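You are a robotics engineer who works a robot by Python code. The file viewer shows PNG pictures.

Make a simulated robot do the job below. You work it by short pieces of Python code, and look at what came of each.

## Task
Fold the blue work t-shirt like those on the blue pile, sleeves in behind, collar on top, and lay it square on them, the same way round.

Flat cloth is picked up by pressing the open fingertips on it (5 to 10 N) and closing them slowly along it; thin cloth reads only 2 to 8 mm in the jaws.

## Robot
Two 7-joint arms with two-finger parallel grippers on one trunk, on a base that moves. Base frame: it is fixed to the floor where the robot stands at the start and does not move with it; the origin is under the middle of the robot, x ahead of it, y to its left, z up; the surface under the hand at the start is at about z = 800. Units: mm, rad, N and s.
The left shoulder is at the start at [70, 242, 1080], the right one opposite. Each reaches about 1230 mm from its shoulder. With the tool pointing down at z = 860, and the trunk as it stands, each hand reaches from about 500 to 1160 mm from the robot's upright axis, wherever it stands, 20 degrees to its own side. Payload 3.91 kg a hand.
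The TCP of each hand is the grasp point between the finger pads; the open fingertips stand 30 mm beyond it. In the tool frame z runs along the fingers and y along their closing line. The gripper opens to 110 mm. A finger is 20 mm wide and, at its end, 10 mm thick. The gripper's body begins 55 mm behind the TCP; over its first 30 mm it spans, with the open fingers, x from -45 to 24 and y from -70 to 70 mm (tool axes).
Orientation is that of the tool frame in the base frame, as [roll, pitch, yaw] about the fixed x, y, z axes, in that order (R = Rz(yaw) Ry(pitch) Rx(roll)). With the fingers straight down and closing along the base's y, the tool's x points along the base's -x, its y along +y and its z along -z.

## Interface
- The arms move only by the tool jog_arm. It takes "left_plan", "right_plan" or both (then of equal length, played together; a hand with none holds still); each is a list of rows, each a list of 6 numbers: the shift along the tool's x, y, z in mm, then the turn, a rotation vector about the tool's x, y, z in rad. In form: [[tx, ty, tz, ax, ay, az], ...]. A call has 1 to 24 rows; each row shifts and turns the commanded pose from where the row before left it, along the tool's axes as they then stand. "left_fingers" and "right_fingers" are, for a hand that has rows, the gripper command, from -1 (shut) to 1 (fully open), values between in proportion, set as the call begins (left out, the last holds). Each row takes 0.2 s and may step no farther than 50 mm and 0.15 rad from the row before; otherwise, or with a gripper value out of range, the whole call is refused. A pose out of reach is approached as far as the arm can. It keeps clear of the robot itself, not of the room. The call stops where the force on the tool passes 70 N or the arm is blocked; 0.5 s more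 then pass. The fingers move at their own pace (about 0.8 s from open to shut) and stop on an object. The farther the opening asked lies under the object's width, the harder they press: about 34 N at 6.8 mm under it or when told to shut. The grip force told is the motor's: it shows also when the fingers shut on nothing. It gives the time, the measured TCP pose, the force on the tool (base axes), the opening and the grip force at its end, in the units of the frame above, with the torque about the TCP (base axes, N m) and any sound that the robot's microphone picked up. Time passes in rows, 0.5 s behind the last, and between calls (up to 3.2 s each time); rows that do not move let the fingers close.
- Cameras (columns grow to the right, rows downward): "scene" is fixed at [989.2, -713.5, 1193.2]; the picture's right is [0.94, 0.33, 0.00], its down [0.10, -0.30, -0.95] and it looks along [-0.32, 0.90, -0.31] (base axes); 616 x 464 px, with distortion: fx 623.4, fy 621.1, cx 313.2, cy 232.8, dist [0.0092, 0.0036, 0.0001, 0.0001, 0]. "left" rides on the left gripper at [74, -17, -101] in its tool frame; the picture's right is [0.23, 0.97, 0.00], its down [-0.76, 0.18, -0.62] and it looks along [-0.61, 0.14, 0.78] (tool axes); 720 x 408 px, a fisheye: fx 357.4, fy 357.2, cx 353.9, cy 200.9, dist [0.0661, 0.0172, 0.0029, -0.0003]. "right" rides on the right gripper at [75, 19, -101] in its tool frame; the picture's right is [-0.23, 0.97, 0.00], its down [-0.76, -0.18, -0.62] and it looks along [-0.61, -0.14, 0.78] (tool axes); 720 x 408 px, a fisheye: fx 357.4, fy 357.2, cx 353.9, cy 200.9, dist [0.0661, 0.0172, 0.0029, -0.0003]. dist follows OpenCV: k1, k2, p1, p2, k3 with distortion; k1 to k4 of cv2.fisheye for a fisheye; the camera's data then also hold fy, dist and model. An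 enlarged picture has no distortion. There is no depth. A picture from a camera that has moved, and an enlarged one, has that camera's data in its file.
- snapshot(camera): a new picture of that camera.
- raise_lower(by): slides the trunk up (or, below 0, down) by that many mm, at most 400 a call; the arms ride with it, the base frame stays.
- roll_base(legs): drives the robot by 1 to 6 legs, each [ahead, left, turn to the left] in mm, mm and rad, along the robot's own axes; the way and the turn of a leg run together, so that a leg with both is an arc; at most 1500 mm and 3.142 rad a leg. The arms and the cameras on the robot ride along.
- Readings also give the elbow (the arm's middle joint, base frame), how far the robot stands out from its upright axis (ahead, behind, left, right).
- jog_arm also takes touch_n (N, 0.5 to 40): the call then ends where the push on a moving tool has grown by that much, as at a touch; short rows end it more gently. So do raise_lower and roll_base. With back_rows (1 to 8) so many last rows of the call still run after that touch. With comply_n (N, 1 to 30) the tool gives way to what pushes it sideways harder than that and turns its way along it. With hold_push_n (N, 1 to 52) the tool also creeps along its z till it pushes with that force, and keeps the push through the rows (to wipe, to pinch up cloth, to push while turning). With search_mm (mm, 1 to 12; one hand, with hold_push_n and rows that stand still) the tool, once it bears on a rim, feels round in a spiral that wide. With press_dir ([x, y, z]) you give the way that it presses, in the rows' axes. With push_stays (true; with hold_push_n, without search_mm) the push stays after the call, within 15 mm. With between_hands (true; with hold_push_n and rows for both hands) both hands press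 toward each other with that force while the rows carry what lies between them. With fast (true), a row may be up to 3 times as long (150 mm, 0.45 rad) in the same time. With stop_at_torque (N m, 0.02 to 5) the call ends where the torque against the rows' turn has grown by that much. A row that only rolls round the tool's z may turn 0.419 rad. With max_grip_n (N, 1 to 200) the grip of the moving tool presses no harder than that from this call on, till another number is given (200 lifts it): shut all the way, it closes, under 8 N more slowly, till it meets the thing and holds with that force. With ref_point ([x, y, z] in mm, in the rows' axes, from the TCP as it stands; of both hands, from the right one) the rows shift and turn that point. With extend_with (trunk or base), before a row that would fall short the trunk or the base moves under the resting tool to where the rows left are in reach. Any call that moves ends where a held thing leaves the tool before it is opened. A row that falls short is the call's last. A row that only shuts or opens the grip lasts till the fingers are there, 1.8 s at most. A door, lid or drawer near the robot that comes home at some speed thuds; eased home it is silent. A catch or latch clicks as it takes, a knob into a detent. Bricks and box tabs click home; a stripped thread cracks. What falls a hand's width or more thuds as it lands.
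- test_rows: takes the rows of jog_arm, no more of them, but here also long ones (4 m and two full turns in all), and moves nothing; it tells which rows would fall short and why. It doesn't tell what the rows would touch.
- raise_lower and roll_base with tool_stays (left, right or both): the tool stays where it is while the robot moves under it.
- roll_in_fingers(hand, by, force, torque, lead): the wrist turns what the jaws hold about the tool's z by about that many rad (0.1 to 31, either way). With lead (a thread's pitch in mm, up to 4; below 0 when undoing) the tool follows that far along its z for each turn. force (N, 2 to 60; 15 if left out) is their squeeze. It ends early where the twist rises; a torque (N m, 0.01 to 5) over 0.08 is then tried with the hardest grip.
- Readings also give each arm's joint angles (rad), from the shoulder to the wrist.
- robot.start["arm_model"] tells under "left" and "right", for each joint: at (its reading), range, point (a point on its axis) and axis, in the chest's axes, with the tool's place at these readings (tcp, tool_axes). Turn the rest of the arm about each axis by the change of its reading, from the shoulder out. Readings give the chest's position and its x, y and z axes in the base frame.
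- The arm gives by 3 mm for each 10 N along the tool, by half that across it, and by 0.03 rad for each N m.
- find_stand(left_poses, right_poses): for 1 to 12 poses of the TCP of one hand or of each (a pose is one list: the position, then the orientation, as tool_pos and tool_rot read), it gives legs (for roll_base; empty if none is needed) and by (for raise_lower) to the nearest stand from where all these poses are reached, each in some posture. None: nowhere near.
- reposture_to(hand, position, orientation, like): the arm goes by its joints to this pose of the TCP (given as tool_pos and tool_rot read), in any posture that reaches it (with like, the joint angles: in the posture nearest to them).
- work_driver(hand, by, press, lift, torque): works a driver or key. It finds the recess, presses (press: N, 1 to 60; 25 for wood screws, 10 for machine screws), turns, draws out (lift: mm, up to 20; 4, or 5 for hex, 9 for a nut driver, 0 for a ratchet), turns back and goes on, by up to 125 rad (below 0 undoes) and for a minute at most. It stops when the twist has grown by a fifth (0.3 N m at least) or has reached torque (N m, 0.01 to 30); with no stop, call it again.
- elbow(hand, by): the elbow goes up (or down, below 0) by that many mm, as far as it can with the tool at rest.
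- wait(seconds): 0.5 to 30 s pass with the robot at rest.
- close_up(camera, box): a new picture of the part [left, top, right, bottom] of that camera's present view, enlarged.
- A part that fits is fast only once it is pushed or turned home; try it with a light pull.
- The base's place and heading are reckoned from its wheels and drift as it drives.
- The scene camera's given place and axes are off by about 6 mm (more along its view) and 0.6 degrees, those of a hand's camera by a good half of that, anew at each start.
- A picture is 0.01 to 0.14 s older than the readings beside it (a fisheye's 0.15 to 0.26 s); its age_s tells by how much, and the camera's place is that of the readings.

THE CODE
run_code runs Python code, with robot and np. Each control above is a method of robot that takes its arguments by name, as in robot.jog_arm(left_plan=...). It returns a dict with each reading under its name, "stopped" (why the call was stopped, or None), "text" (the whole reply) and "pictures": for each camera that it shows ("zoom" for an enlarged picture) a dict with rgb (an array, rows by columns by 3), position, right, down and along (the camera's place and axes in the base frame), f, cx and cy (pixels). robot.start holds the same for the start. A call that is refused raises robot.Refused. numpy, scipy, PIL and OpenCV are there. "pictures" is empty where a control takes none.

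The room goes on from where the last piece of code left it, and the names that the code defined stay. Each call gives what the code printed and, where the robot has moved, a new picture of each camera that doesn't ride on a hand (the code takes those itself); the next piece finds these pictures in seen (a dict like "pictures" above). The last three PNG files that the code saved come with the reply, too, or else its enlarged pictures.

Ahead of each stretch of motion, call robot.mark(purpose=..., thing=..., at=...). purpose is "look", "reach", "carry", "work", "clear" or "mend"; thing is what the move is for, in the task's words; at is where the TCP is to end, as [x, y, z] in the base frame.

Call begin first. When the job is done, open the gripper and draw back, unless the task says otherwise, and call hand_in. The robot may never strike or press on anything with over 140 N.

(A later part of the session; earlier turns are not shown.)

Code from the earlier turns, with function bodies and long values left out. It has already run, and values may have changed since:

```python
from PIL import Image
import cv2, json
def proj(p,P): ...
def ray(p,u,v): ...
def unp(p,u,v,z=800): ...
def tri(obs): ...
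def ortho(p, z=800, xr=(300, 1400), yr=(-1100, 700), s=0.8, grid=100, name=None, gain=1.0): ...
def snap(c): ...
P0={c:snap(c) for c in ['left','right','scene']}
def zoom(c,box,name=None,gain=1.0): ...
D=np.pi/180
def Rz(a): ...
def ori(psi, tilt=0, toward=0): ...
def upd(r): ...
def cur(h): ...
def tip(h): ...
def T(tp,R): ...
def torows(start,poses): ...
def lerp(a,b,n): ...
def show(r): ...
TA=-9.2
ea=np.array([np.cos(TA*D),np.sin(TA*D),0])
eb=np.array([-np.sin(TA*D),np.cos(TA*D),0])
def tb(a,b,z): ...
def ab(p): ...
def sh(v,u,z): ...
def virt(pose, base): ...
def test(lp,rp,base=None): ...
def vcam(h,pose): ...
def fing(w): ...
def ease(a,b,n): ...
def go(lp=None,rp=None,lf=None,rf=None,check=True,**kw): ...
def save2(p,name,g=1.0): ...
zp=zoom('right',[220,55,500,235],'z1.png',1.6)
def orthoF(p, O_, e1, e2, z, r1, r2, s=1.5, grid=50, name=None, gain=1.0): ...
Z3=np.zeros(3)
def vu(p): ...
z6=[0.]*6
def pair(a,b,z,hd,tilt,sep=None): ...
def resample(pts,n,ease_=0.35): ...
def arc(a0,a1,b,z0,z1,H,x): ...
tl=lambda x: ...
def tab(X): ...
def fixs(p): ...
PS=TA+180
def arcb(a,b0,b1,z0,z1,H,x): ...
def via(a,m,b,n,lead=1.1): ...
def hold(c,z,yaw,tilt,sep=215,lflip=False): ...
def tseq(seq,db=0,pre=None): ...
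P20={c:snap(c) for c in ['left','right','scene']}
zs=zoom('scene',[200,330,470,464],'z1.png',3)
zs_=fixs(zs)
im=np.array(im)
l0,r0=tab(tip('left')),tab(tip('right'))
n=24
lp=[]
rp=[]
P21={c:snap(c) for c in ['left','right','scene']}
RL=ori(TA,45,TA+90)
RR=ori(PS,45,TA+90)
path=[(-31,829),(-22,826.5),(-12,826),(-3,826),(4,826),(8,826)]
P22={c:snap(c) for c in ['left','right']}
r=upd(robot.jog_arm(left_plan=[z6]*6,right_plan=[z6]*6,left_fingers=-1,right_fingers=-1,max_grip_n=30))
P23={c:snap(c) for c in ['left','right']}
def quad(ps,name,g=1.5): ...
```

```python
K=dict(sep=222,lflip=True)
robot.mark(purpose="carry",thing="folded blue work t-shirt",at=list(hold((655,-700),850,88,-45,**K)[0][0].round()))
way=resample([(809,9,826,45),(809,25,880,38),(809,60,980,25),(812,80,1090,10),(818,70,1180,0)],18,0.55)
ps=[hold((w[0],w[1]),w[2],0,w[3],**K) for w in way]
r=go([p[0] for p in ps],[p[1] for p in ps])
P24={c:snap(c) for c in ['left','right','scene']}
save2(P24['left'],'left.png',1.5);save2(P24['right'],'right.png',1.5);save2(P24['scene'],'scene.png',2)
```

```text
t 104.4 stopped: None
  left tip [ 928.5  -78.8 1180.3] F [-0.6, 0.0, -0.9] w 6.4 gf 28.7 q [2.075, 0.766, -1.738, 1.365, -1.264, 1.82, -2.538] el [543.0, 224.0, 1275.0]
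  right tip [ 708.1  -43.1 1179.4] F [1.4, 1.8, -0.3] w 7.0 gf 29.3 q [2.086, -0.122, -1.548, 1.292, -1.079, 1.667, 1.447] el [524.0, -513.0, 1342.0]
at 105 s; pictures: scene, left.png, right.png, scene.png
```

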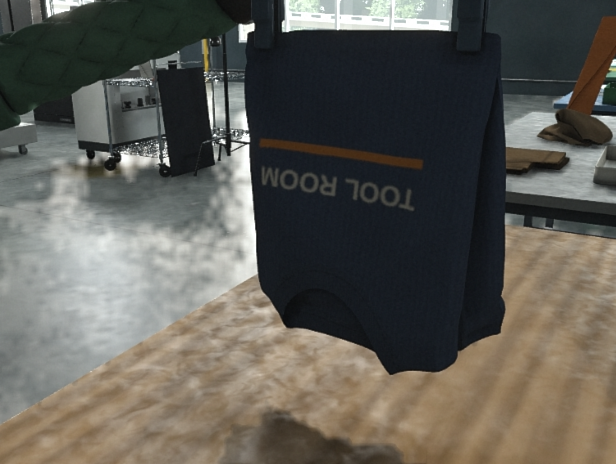

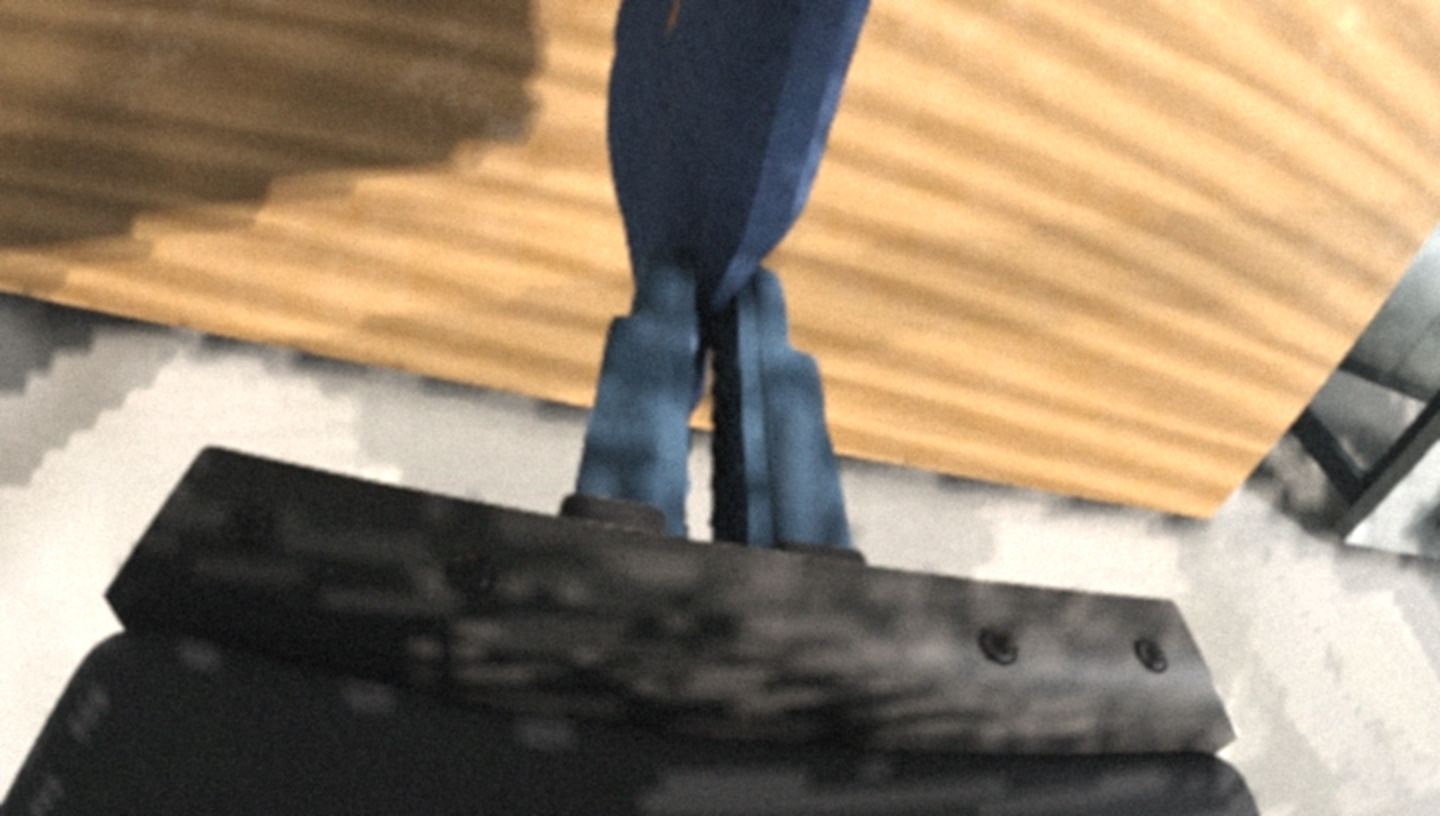

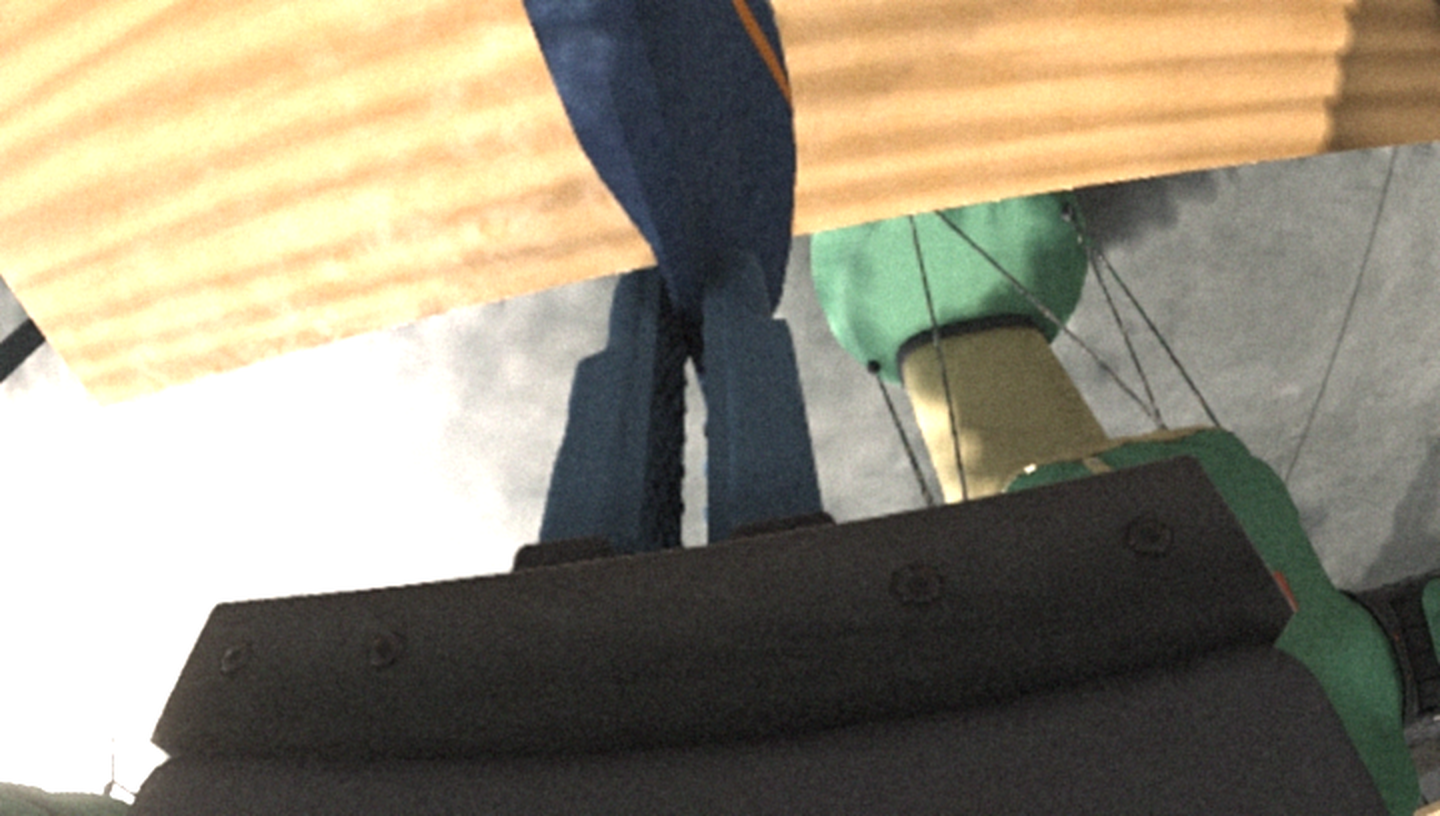

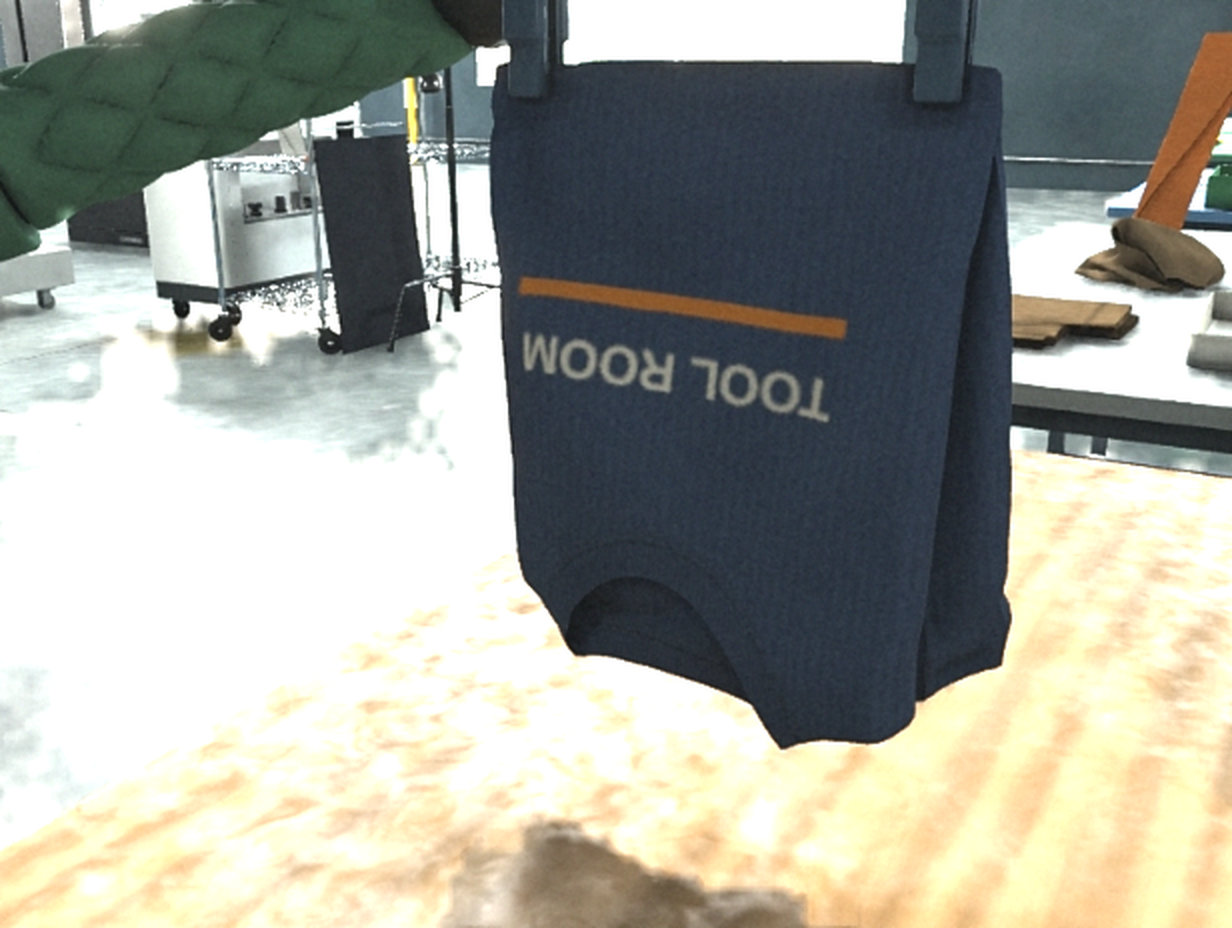

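```python
S=fixs(P24['scene'])
def on_a(p,u,v,a):
    d=ray(p,u,v); t=(a-p['position']@ea)/(d@ea); return p['position']+t*d
def on_b(p,u,v,b):
    d=ray(p,u,v); t=(b-p['position']@eb)/(d@eb); return p['position']+t*d
print(tab(tip('left')),tab(tip('right')))
for nm,(u,v),As in [('far neck',(391,374),(875,890,905)),('near neck',(288,327),(730,745,760)),('far sh',(452,364),(930,945)),('near sh',(262,289),(675,690)),('hem far',(501,332),(945,960,975))]:
    print(nm,[tab(on_a(S,u,v,a)).tolist() for a in As])
print('top',[tab(on_b(S,u,v,70)) for u,v in ((248,34),(375,30),(500,35))])
print('bar',[tab(on_b(S,u,v,45)) for u,v in ((260,143),(423,165))])
```

```text
[ 929.2   70.7 1180.3] [ 705.9   70.7 1179.4]
far neck [[875.0, 44.8, 829.5], [890.0, 3.7, 854.8], [905.0, -37.5, 880.2]]
near neck [[730.0, 62.6, 846.6], [745.0, 37.3, 861.0], [760.0, 11.9, 875.5]]
far sh [[930.0, 96.0, 831.8], [945.0, 36.0, 865.6]]
near sh [[675.0, 89.7, 877.3], [690.0, 66.7, 888.7]]
hem far [[945.0, 303.5, 785.5], [960.0, 215.9, 827.5], [975.0, 128.3, 869.5]]
top [array([ 677.8,   70. , 1195.5]), array([ 831.5,   70. , 1199.1]), array([ 955.8,   70. , 1194.1])]
bar [array([ 706.5,   45. , 1078.5]), array([ 898.1,   45. , 1071.5])]
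at 105 s; pictures: none, as the robot has not moved
```

```python
SC=P0['scene']['position']; print(tab(SC))
for i in range(25):
    P=globals().get(f'P{i}')
    if not isinstance(P,dict): continue
    for h in ('left','right'):
        if h in P:
            uv=proj(P[h],SC)
            if 0<uv[0]<720 and 0<uv[1]<408: print(i,h,uv.round())
for c,z in (((900,-330),1240),((930,-350),1240),((880,-380),1240),((1000,-300),1250),((860,-400),1230)):
    v=vcam('right',hold(c,z,87.4,0,**K)[1])
    print(c,z,proj(v,SC).round(),proj(v,np.array([tb(960,-572,828),tb(945,-856,828),tb(632,-840,828),tb(645,-557,828)])).round().tolist())
```

```text
[1090.6 -546.2 1193.2]
2 right [677. 374.]
6 right [202. 384.]
(900, -330) 1240 [644. 184.] [[414.0, 78.0], [431.0, 213.0], [285.0, 237.0], [230.0, 120.0]]
(930, -350) 1240 [615. 170.] [[393.0, 71.0], [415.0, 208.0], [268.0, 233.0], [210.0, 115.0]]
(880, -380) 1240 [681. 120.] [[421.0, 45.0], [438.0, 192.0], [284.0, 219.0], [228.0, 91.0]]
(1000, -300) 1250 [517. 233.] [[358.0, 107.0], [386.0, 230.0], [251.0, 251.0], [193.0, 147.0]]
(860, -400) 1230 [720.  95.] [[432.0, 31.0], [448.0, 184.0], [289.0, 213.0], [232.0, 79.0]]
at 105 s; pictures: none, as the robot has not moved
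```

```python
n=24; t=np.arange(1,n+1)/n; t=0.15*t+0.85*(3*t*t-2*t**3)
ps=[hold((818+112*x,70-420*x),1180+60*np.sin(x*np.pi/2),87.4*x,0,**K) for x in t]
r=go([p[0] for p in ps],[p[1] for p in ps])
P25={c:snap(c) for c in ['left','right','scene']}
save2(P25['right'],'right.png',1.5)
zq=zoom('right',[190,50,440,260],'z1.png',1.7)
orthoF(zq,Z3,ea,eb,826,(550,1100),(-950,-450),s=1.6,name='a.png',gain=1.6)
```

```text
t 111.1 stopped: None
  left tip [ 885.6 -385.3 1240.5] F [-0.1, -0.5, -0.7] w 6.1 gf 28.0 q [2.183, 0.335, -1.841, 1.208, -1.023, 1.724, -0.78] el [577.0, 12.0, 1372.0]
  right tip [ 838.5 -603.1 1238.6] F [0.9, 2.3, -0.5] w 6.7 gf 29.0 q [2.098, 0.557, -1.672, 1.325, -1.18, 1.841, -0.721] el [421.0, -859.0, 1317.0]
at 112 s; pictures: scene, right.png, z1.png, a.png
```

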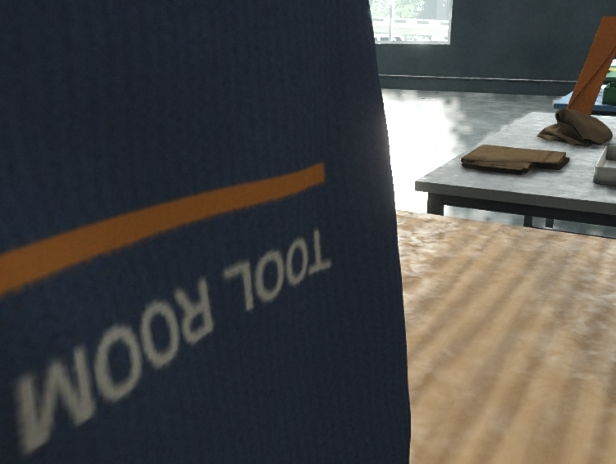

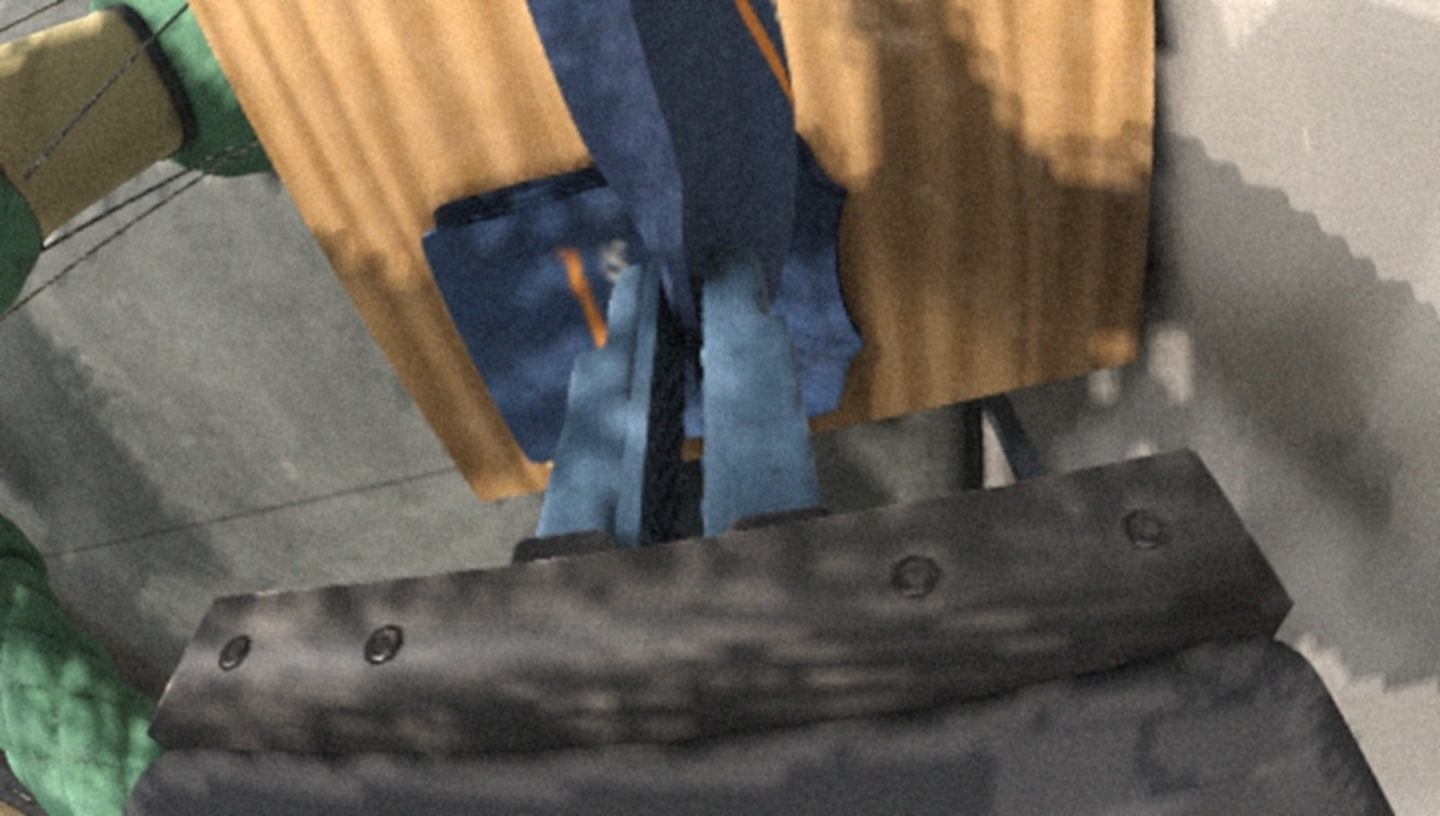

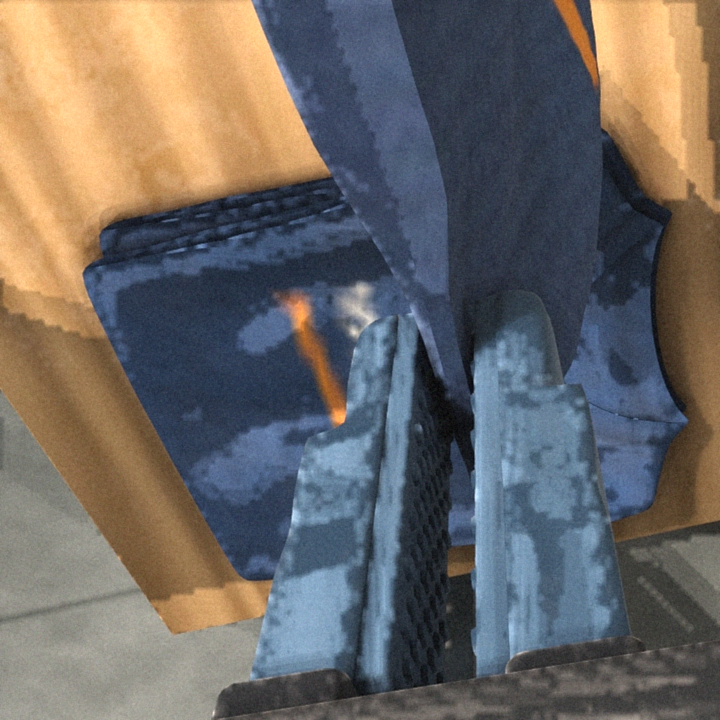

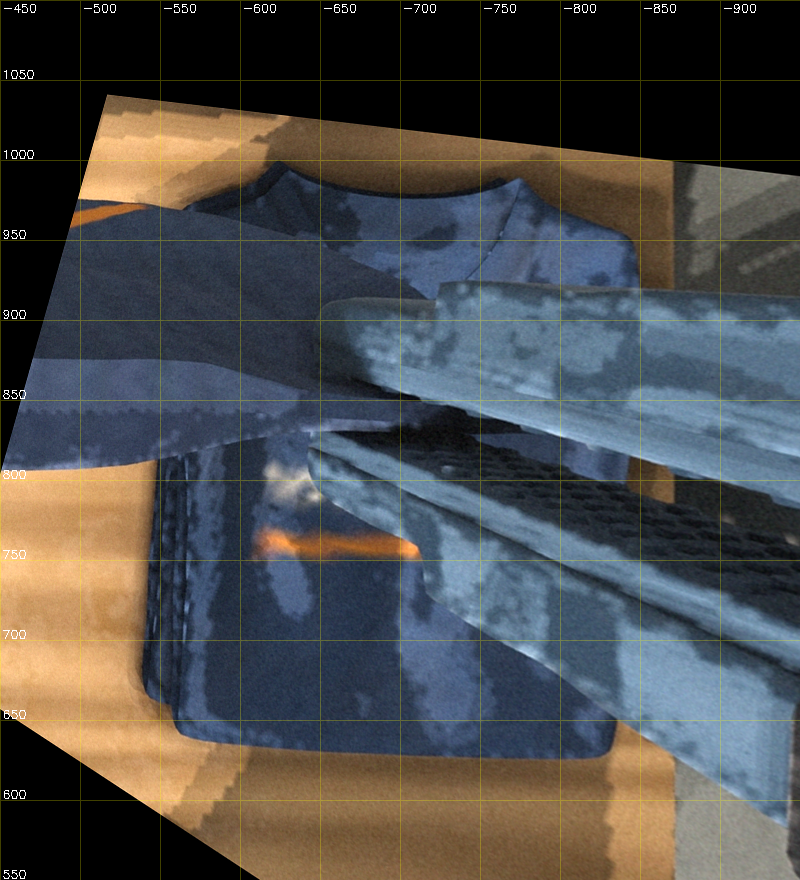

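```python
for nm,o in dict(neckR=[(zq,688,422),(zp,625,416)],nearL=[(zq,84,270),(zp,44,367)],nearR=[(zq,240,578),(zp,195,538)],farR=[(zq,652,508),(zp,580,474)],orange=[(zq,280,296),(zp,258,378)],lowL=[(zq,103,230),(zp,55,315)]).items():
    X,e=tri(o); print(nm,tab(X),e)
print('table corner',[(tab(X),e) for X,e in [tri([(zq,174,634),(zp,112,552)])]], tab(unp(zq,174,634,800.5)),tab(unp(zp,112,552,800.5)))
for z in (826,834):
    print(z,[tab(unp(zq,u,v,z))[:2].tolist() for u,v in ((84,270),(240,578),(652,508),(688,422),(668,218),(100,258),(345,207),(130,365),(200,505))])
```

```text
neckR [ 989.4 -780.8  818.9] [array([-0.2, -0. ]), array([ 0.4, -0.2])]
nearL [ 649.9 -558.   835.3] [array([ 1.4, -0.6]), array([-1.3,  0.7])]
nearR [ 634.8 -819.4  834.6] [array([ 3.3, -1.8]), array([-2.7,  1.9])]
farR [ 954.  -838.8  832.8] [array([ 2.1, -1.3]), array([-1.9,  0.9])]
orange [ 759.3 -604.5  840.1] [array([ 0.6, -0.5]), array([-0.5,  0.3])]
lowL [ 662.8 -544.8  812.9] [array([ 1.8, -0.7]), array([-1.8,  0.9])]
table corner [(array([ 524.6, -897. ,  796. ]), [array([-0.1, -0.7]), array([0.2, 0.4])])] [ 527.7 -893.7  800.5] [ 529.7 -886.3  800.5]
826 [[643.8, -561.1], [626.5, -827.4], [952.5, -845.2], [989.0, -775.8], [997.7, -626.3], [657.4, -556.7], [814.0, -567.5], [638.0, -629.6], [629.2, -751.1]]
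834 [[648.2, -558.5], [631.2, -820.9], [952.4, -838.5], [988.4, -770.1], [997.0, -622.8], [661.6, -554.2], [815.9, -564.9], [642.5, -626.0], [633.9, -745.8]]
at 112 s; pictures: none, as the robot has not moved
```

```python
YAW=87.0
def bl(a): return -690-(a-641)*np.tan(3*D)
n=20; t=np.arange(1,n+1)/n; t=0.15*t+0.85*(3*t*t-2*t**3)
A0=1115
ps=[hold((930+(A0-930)*x,-350+(bl(A0)+350)*x),1240-70*x**2,87.4-0.4*x,-40*x,**K) for x in t]
down=resample([(A0,bl(A0),1170,-40),(A0-5,bl(A0-5),1128,-40),(1030,bl(1030),1102,-40),(700,bl(700),880,-45),(658,bl(658),857,-47)],4,0)
pd=[hold((w[0],w[1]),w[2],YAW,w[3],**K) for w in down]
test([p[0] for p in ps+pd],[p[1] for p in ps+pd])
r=go([p[0] for p in ps],[p[1] for p in ps])
P26={c:snap(c) for c in ['left','right']}
save2(P26['left'],'left.png',1.5);save2(P26['right'],'right.png',1.5)
```

```text
every row is in reach
t 116.7 stopped: None
  left tip [1007.7 -775.1 1171. ] F [-0.3, -0.4, -1.0] w 6.1 gf 28.0 q [1.89, -0.337, -1.576, 0.475, -1.827, 1.276, -0.766] el [560.0, -348.0, 1238.0]
  right tip [ 962.1 -992.4 1169.9] F [1.1, 1.3, -0.8] w 6.7 gf 28.6 q [1.974, 0.888, -1.714, 1.189, -1.656, 1.154, -1.189] el [327.0, -987.0, 1222.0]
at 117 s; pictures: scene, left.png, right.png
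```

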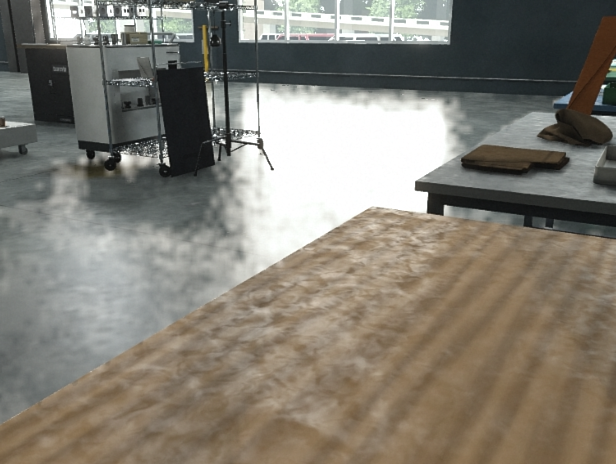

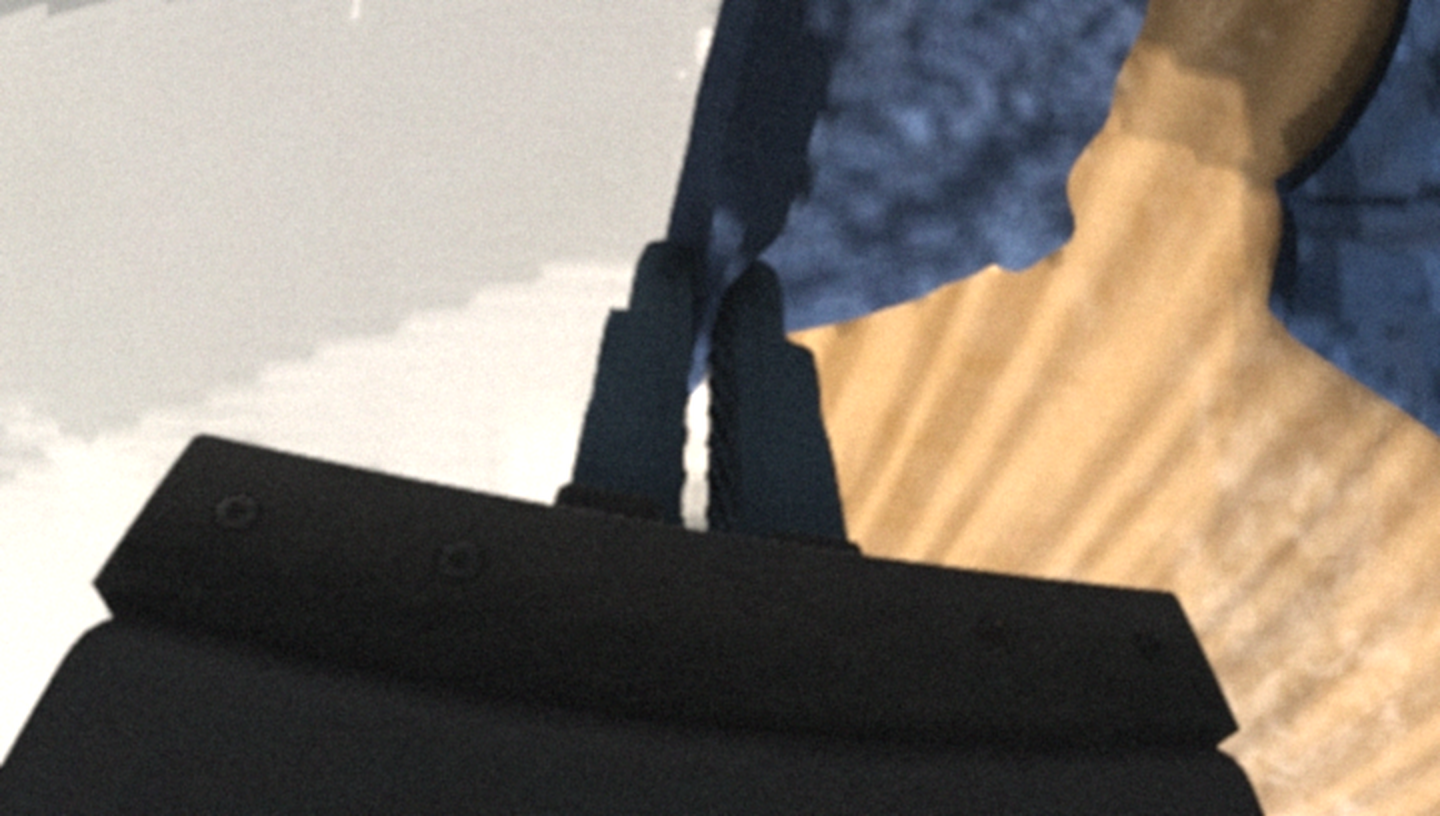

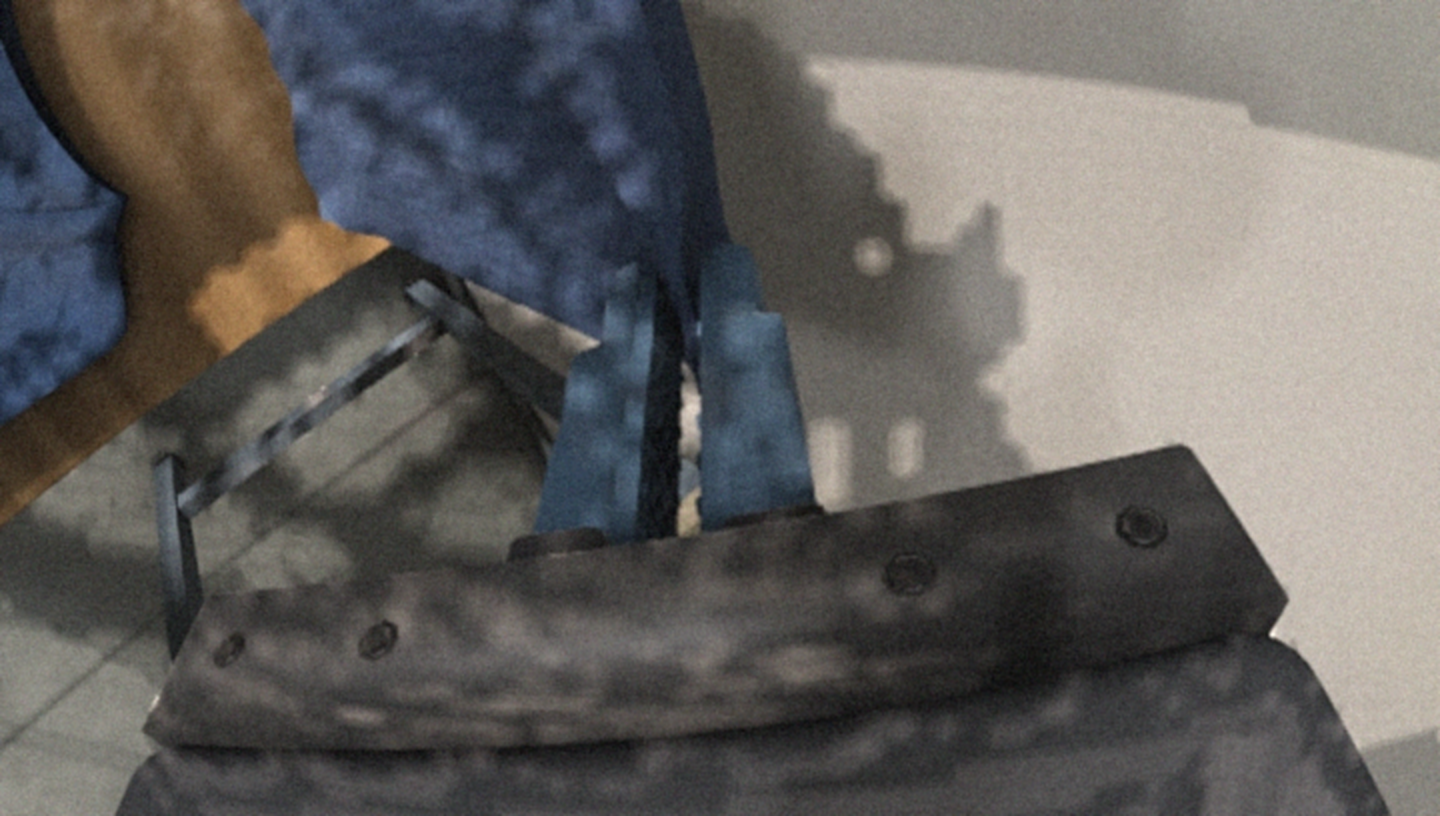

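```python
for z in (850,870):
    print(z,'L',[tab(unp(P26['left'],u/2,v/2,z))[:2].tolist() for u,v in ((1070,240),(1068,185),(1112,100),(1148,3))],'R',[tab(unp(P26['right'],u/2,v/2,z))[:2].tolist() for u,v in ((322,215),(292,110),(242,3))])
print('pile necks',tab(unp(P26['left'],1277/2,183/2,833)),tab(unp(P26['right'],127/2,197/2,833)),'shoulders',tab(unp(P26['left'],1270/2,308/2,833)),tab(unp(P26['right'],124/2,335/2,833)))
```

```text
850 L [[1091.4, -561.2], [1105.4, -590.3], [1100.8, -644.6], [1101.7, -700.2]] R [[1080.2, -842.0], [1094.1, -781.7], [1096.7, -718.5]]
870 L [[1089.1, -566.4], [1102.5, -594.1], [1098.1, -645.9], [1098.9, -698.9]] R [[1078.4, -837.7], [1091.8, -780.2], [1094.2, -719.9]]
pile necks [1000.8 -640.1  833. ] [ 992.9 -777.5  833. ] shoulders [ 970.6 -576.7  833. ] [ 946.7 -840.1  833. ]
at 117 s; pictures: none, as the robot has not moved
```

```python
way=resample([(1115,0,1170,-40),(1068,0,1126,-40),(1000,0,1092,-40),(850,0,990,-42),(705,0,884,-45),(662,0,861,-47)],24,0.6)
pd=[hold((w[0],bl(w[0])-1),w[2],YAW,w[3],**K) for w in way]
r=go([p[0] for p in pd],[p[1] for p in pd])
P27={c:snap(c) for c in ['left','right']}
save2(P27['left'],'left.png',1.7);save2(P27['right'],'right.png',1.7)
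print(tab(tip('left')),tab(tip('right')))
```

```text
t 123.8 stopped: None
  left tip [ 568.3 -681.   859.6] F [0.3, -0.8, 0.3] w 6.1 gf 28.0 q [1.772, -0.08, -1.84, 1.958, -2.248, 1.587, 0.496] el [635.0, -224.0, 1177.0]
  right tip [ 518.8 -899.1  862.7] F [2.0, 2.1, -0.3] w 6.7 gf 28.5 q [1.789, 1.766, -1.916, 2.409, -2.334, 0.942, -0.635] el [-99.0, -1063.0, 1053.0]
[ 669.9 -581.4  859.6] [ 655.9 -804.6  862.7]
at 124 s; pictures: scene, left.png, right.png
```

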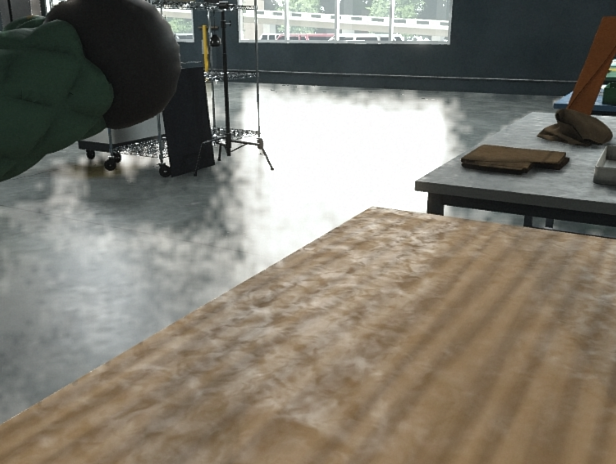

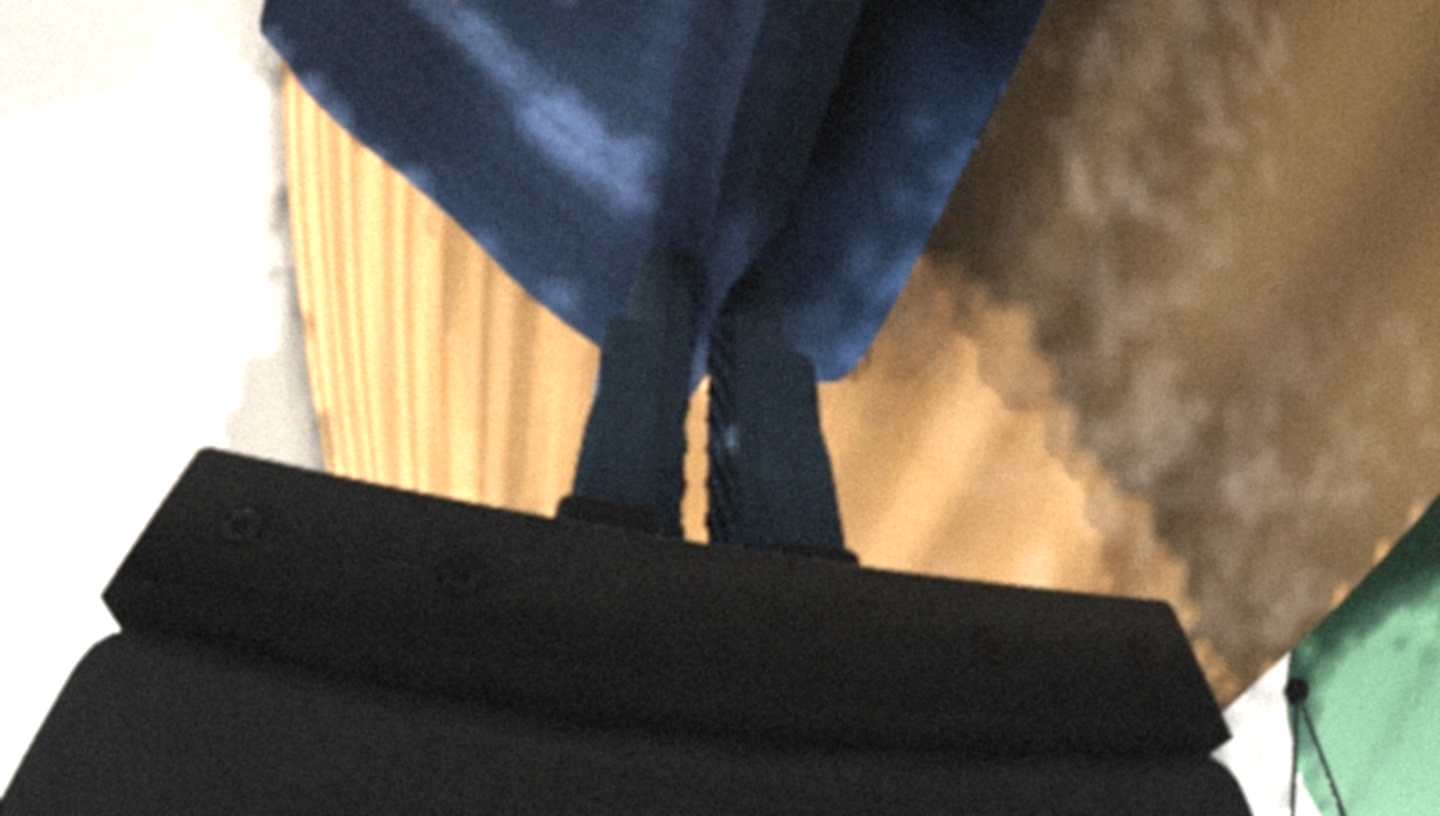

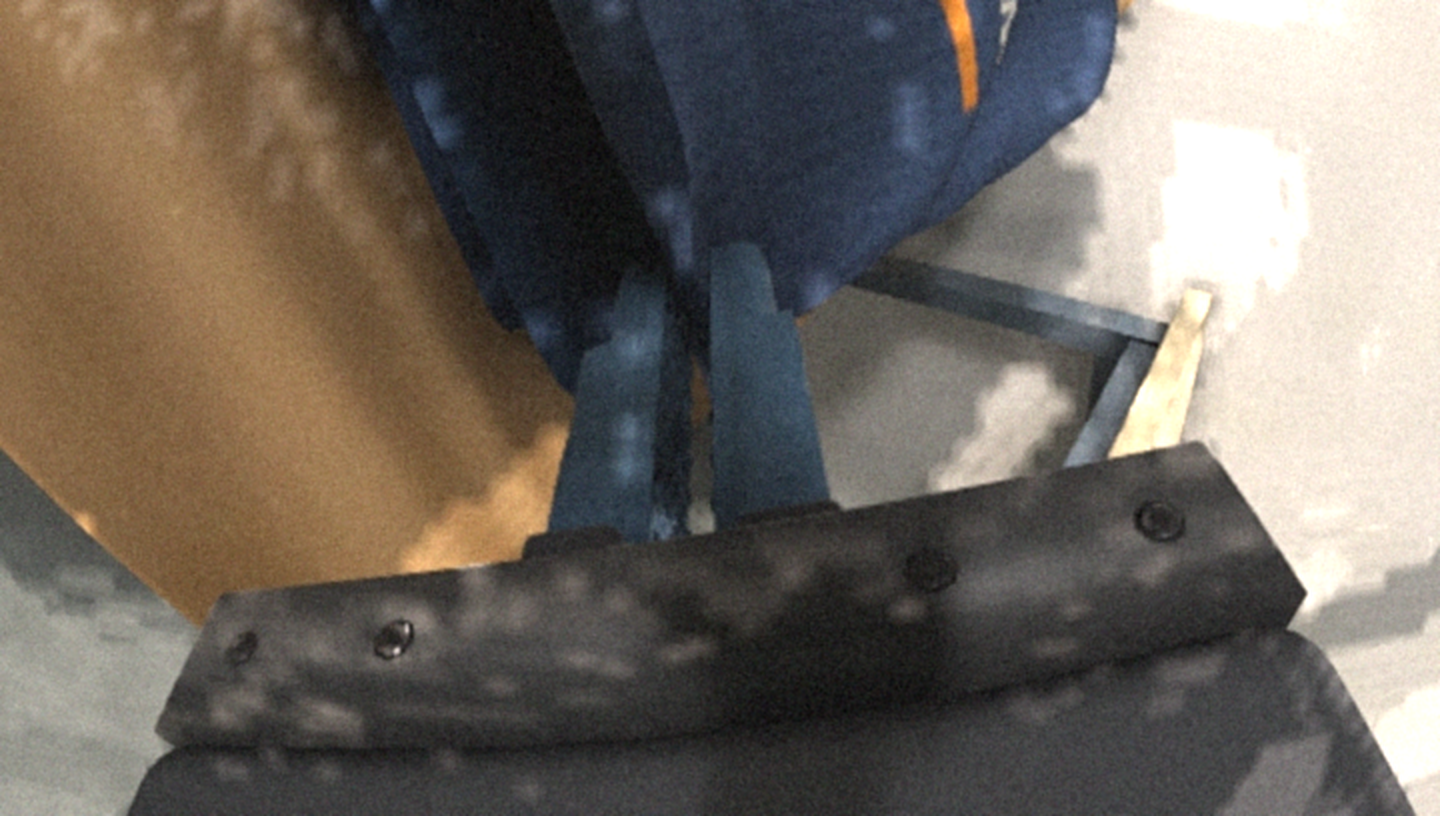

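```python
Lc,Rc=P27['left'],P27['right']
print('pile near L',[tab(unp(Lc,u/2,v/2,827))[:2].tolist() for u,v in ((1040,22),(915,270),(860,365),(830,381))])
print('pile near R',[tab(unp(Rc,u/2,v/2,827))[:2].tolist() for u,v in ((352,3),(430,185),(530,345),(572,392))])
for z in (855,865,875):
    print(z,'edge L',[tab(unp(Lc,u/2,v/2,z))[:2].tolist() for u,v in ((598,345),(430,198),(262,35))],'edge R',[tab(unp(Rc,u/2,v/2,z))[:2].tolist() for u,v in ((800,317),(900,240),(1095,105))],'bar',tab(unp(Rc,970/2,108/2,z))[:2])
zl=zoom('left',[100,0,400,220],'z1.png',2.4); zr=zoom('right',[330,0,620,200],'z2.png',2.4)
```

```text
pile near L [[633.6, -650.8], [641.0, -595.0], [645.6, -567.3], [651.8, -558.7]]
pile near R [[628.5, -725.3], [626.8, -763.9], [630.8, -808.9], [635.0, -827.4]]
855 edge L [[707.0, -544.9], [814.2, -547.7], [1084.0, -564.0]] edge R [[691.8, -835.7], [744.1, -841.2], [947.5, -870.6]] bar [ 799.5 -818.2]
865 edge L [[695.1, -554.7], [792.3, -557.2], [1036.7, -572.0]] edge R [[681.5, -825.7], [729.1, -830.8], [914.2, -857.5]] bar [ 779.5 -809.8]
875 edge L [[683.3, -564.5], [770.3, -566.8], [989.4, -580.0]] edge R [[671.1, -815.8], [714.1, -820.3], [880.9, -844.4]] bar [ 759.5 -801.4]
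at 124 s; pictures: z1.png, z2.png
```

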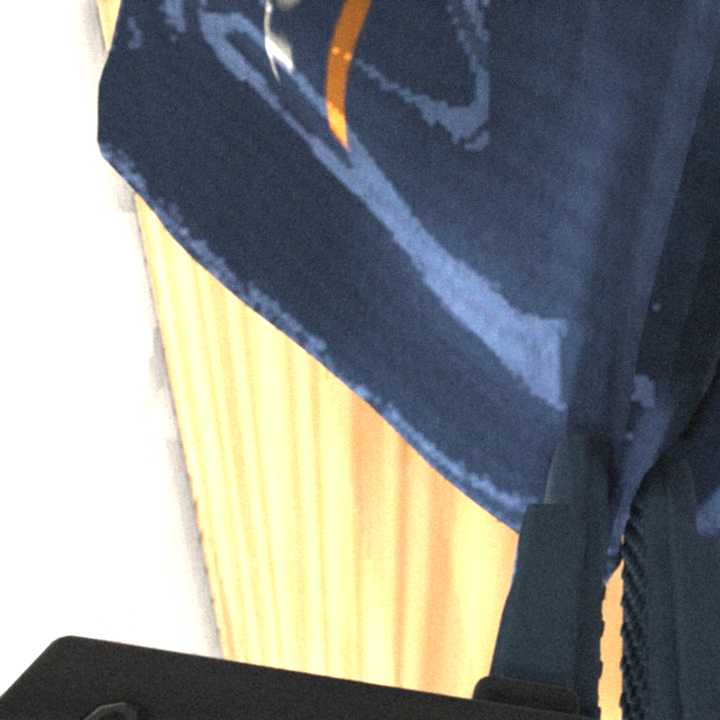

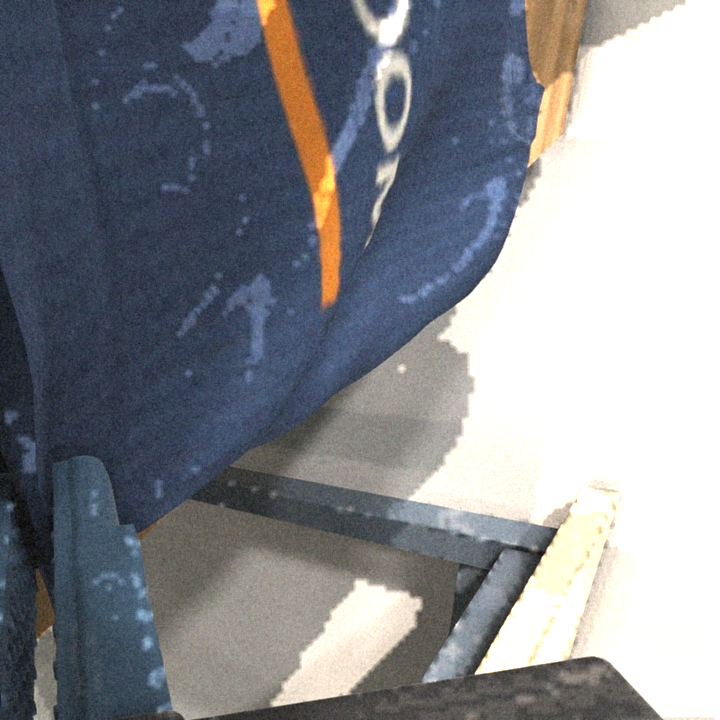

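```python
def H(a,z,tl): return hold((a,bl(a)-1),z,YAW,tl,**K)
pd=[H(659,859,-47),H(656,858,-47),H(654,857.5,-47)]
out=[H(654,858,-47),H(654,858.5,-47),H(653,859,-47),H(648,861,-46),H(640,865,-44),H(631,871,-41),H(623,881,-37),H(617,897,-33),H(616,920,-29),H(620,945,-26)]
test([p[0] for p in pd+out],[p[1] for p in pd+out])
r=go([p[0] for p in pd],[p[1] for p in pd])
robot.mark(purpose="clear",thing="folded blue work t-shirt",at=list(out[-1][0][0].round()))
r=go([p[0] for p in out],[p[1] for p in out],lf=40,rf=40)
P28={c:snap(c) for c in ['left','right']}
save2(P28['left'],'left.png',1.7);save2(P28['right'],'right.png',1.7)
```

```text
every row is in reach
t 124.9 stopped: None
  left tip [ 558.8 -678.6  857.9] F [0.2, -0.5, -0.2] w 6.1 gf 27.9 q [1.77, -0.093, -1.841, 1.969, -2.246, 1.611, 0.517] el [633.0, -229.0, 1177.0]
  right tip [ 511.5 -896.1  856.9] F [2.4, 2.0, 1.1] w 6.7 gf 28.8 q [1.778, 1.782, -1.927, 2.424, -2.374, 0.923, -0.614] el [-107.0, -1060.0, 1051.0]
t 127.9 stopped: None
  left tip [ 525.6 -671.7  945.2] F [0.1, 0.3, -0.4] w 40.0 gf 0.1 q [1.77, -0.021, -1.595, 1.927, -1.831, 1.611, 0.323] el [641.9, -193.0, 1189.0]
  right tip [ 478.9 -888.   945.2] F [0.9, 1.3, -0.1] w 39.7 gf 0.1 q [1.892, 1.712, -1.705, 2.368, -1.772, 1.384, -0.848] el [-69.0, -1071.0, 1066.0]
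at 128 s; pictures: scene, left.png, right.png
```

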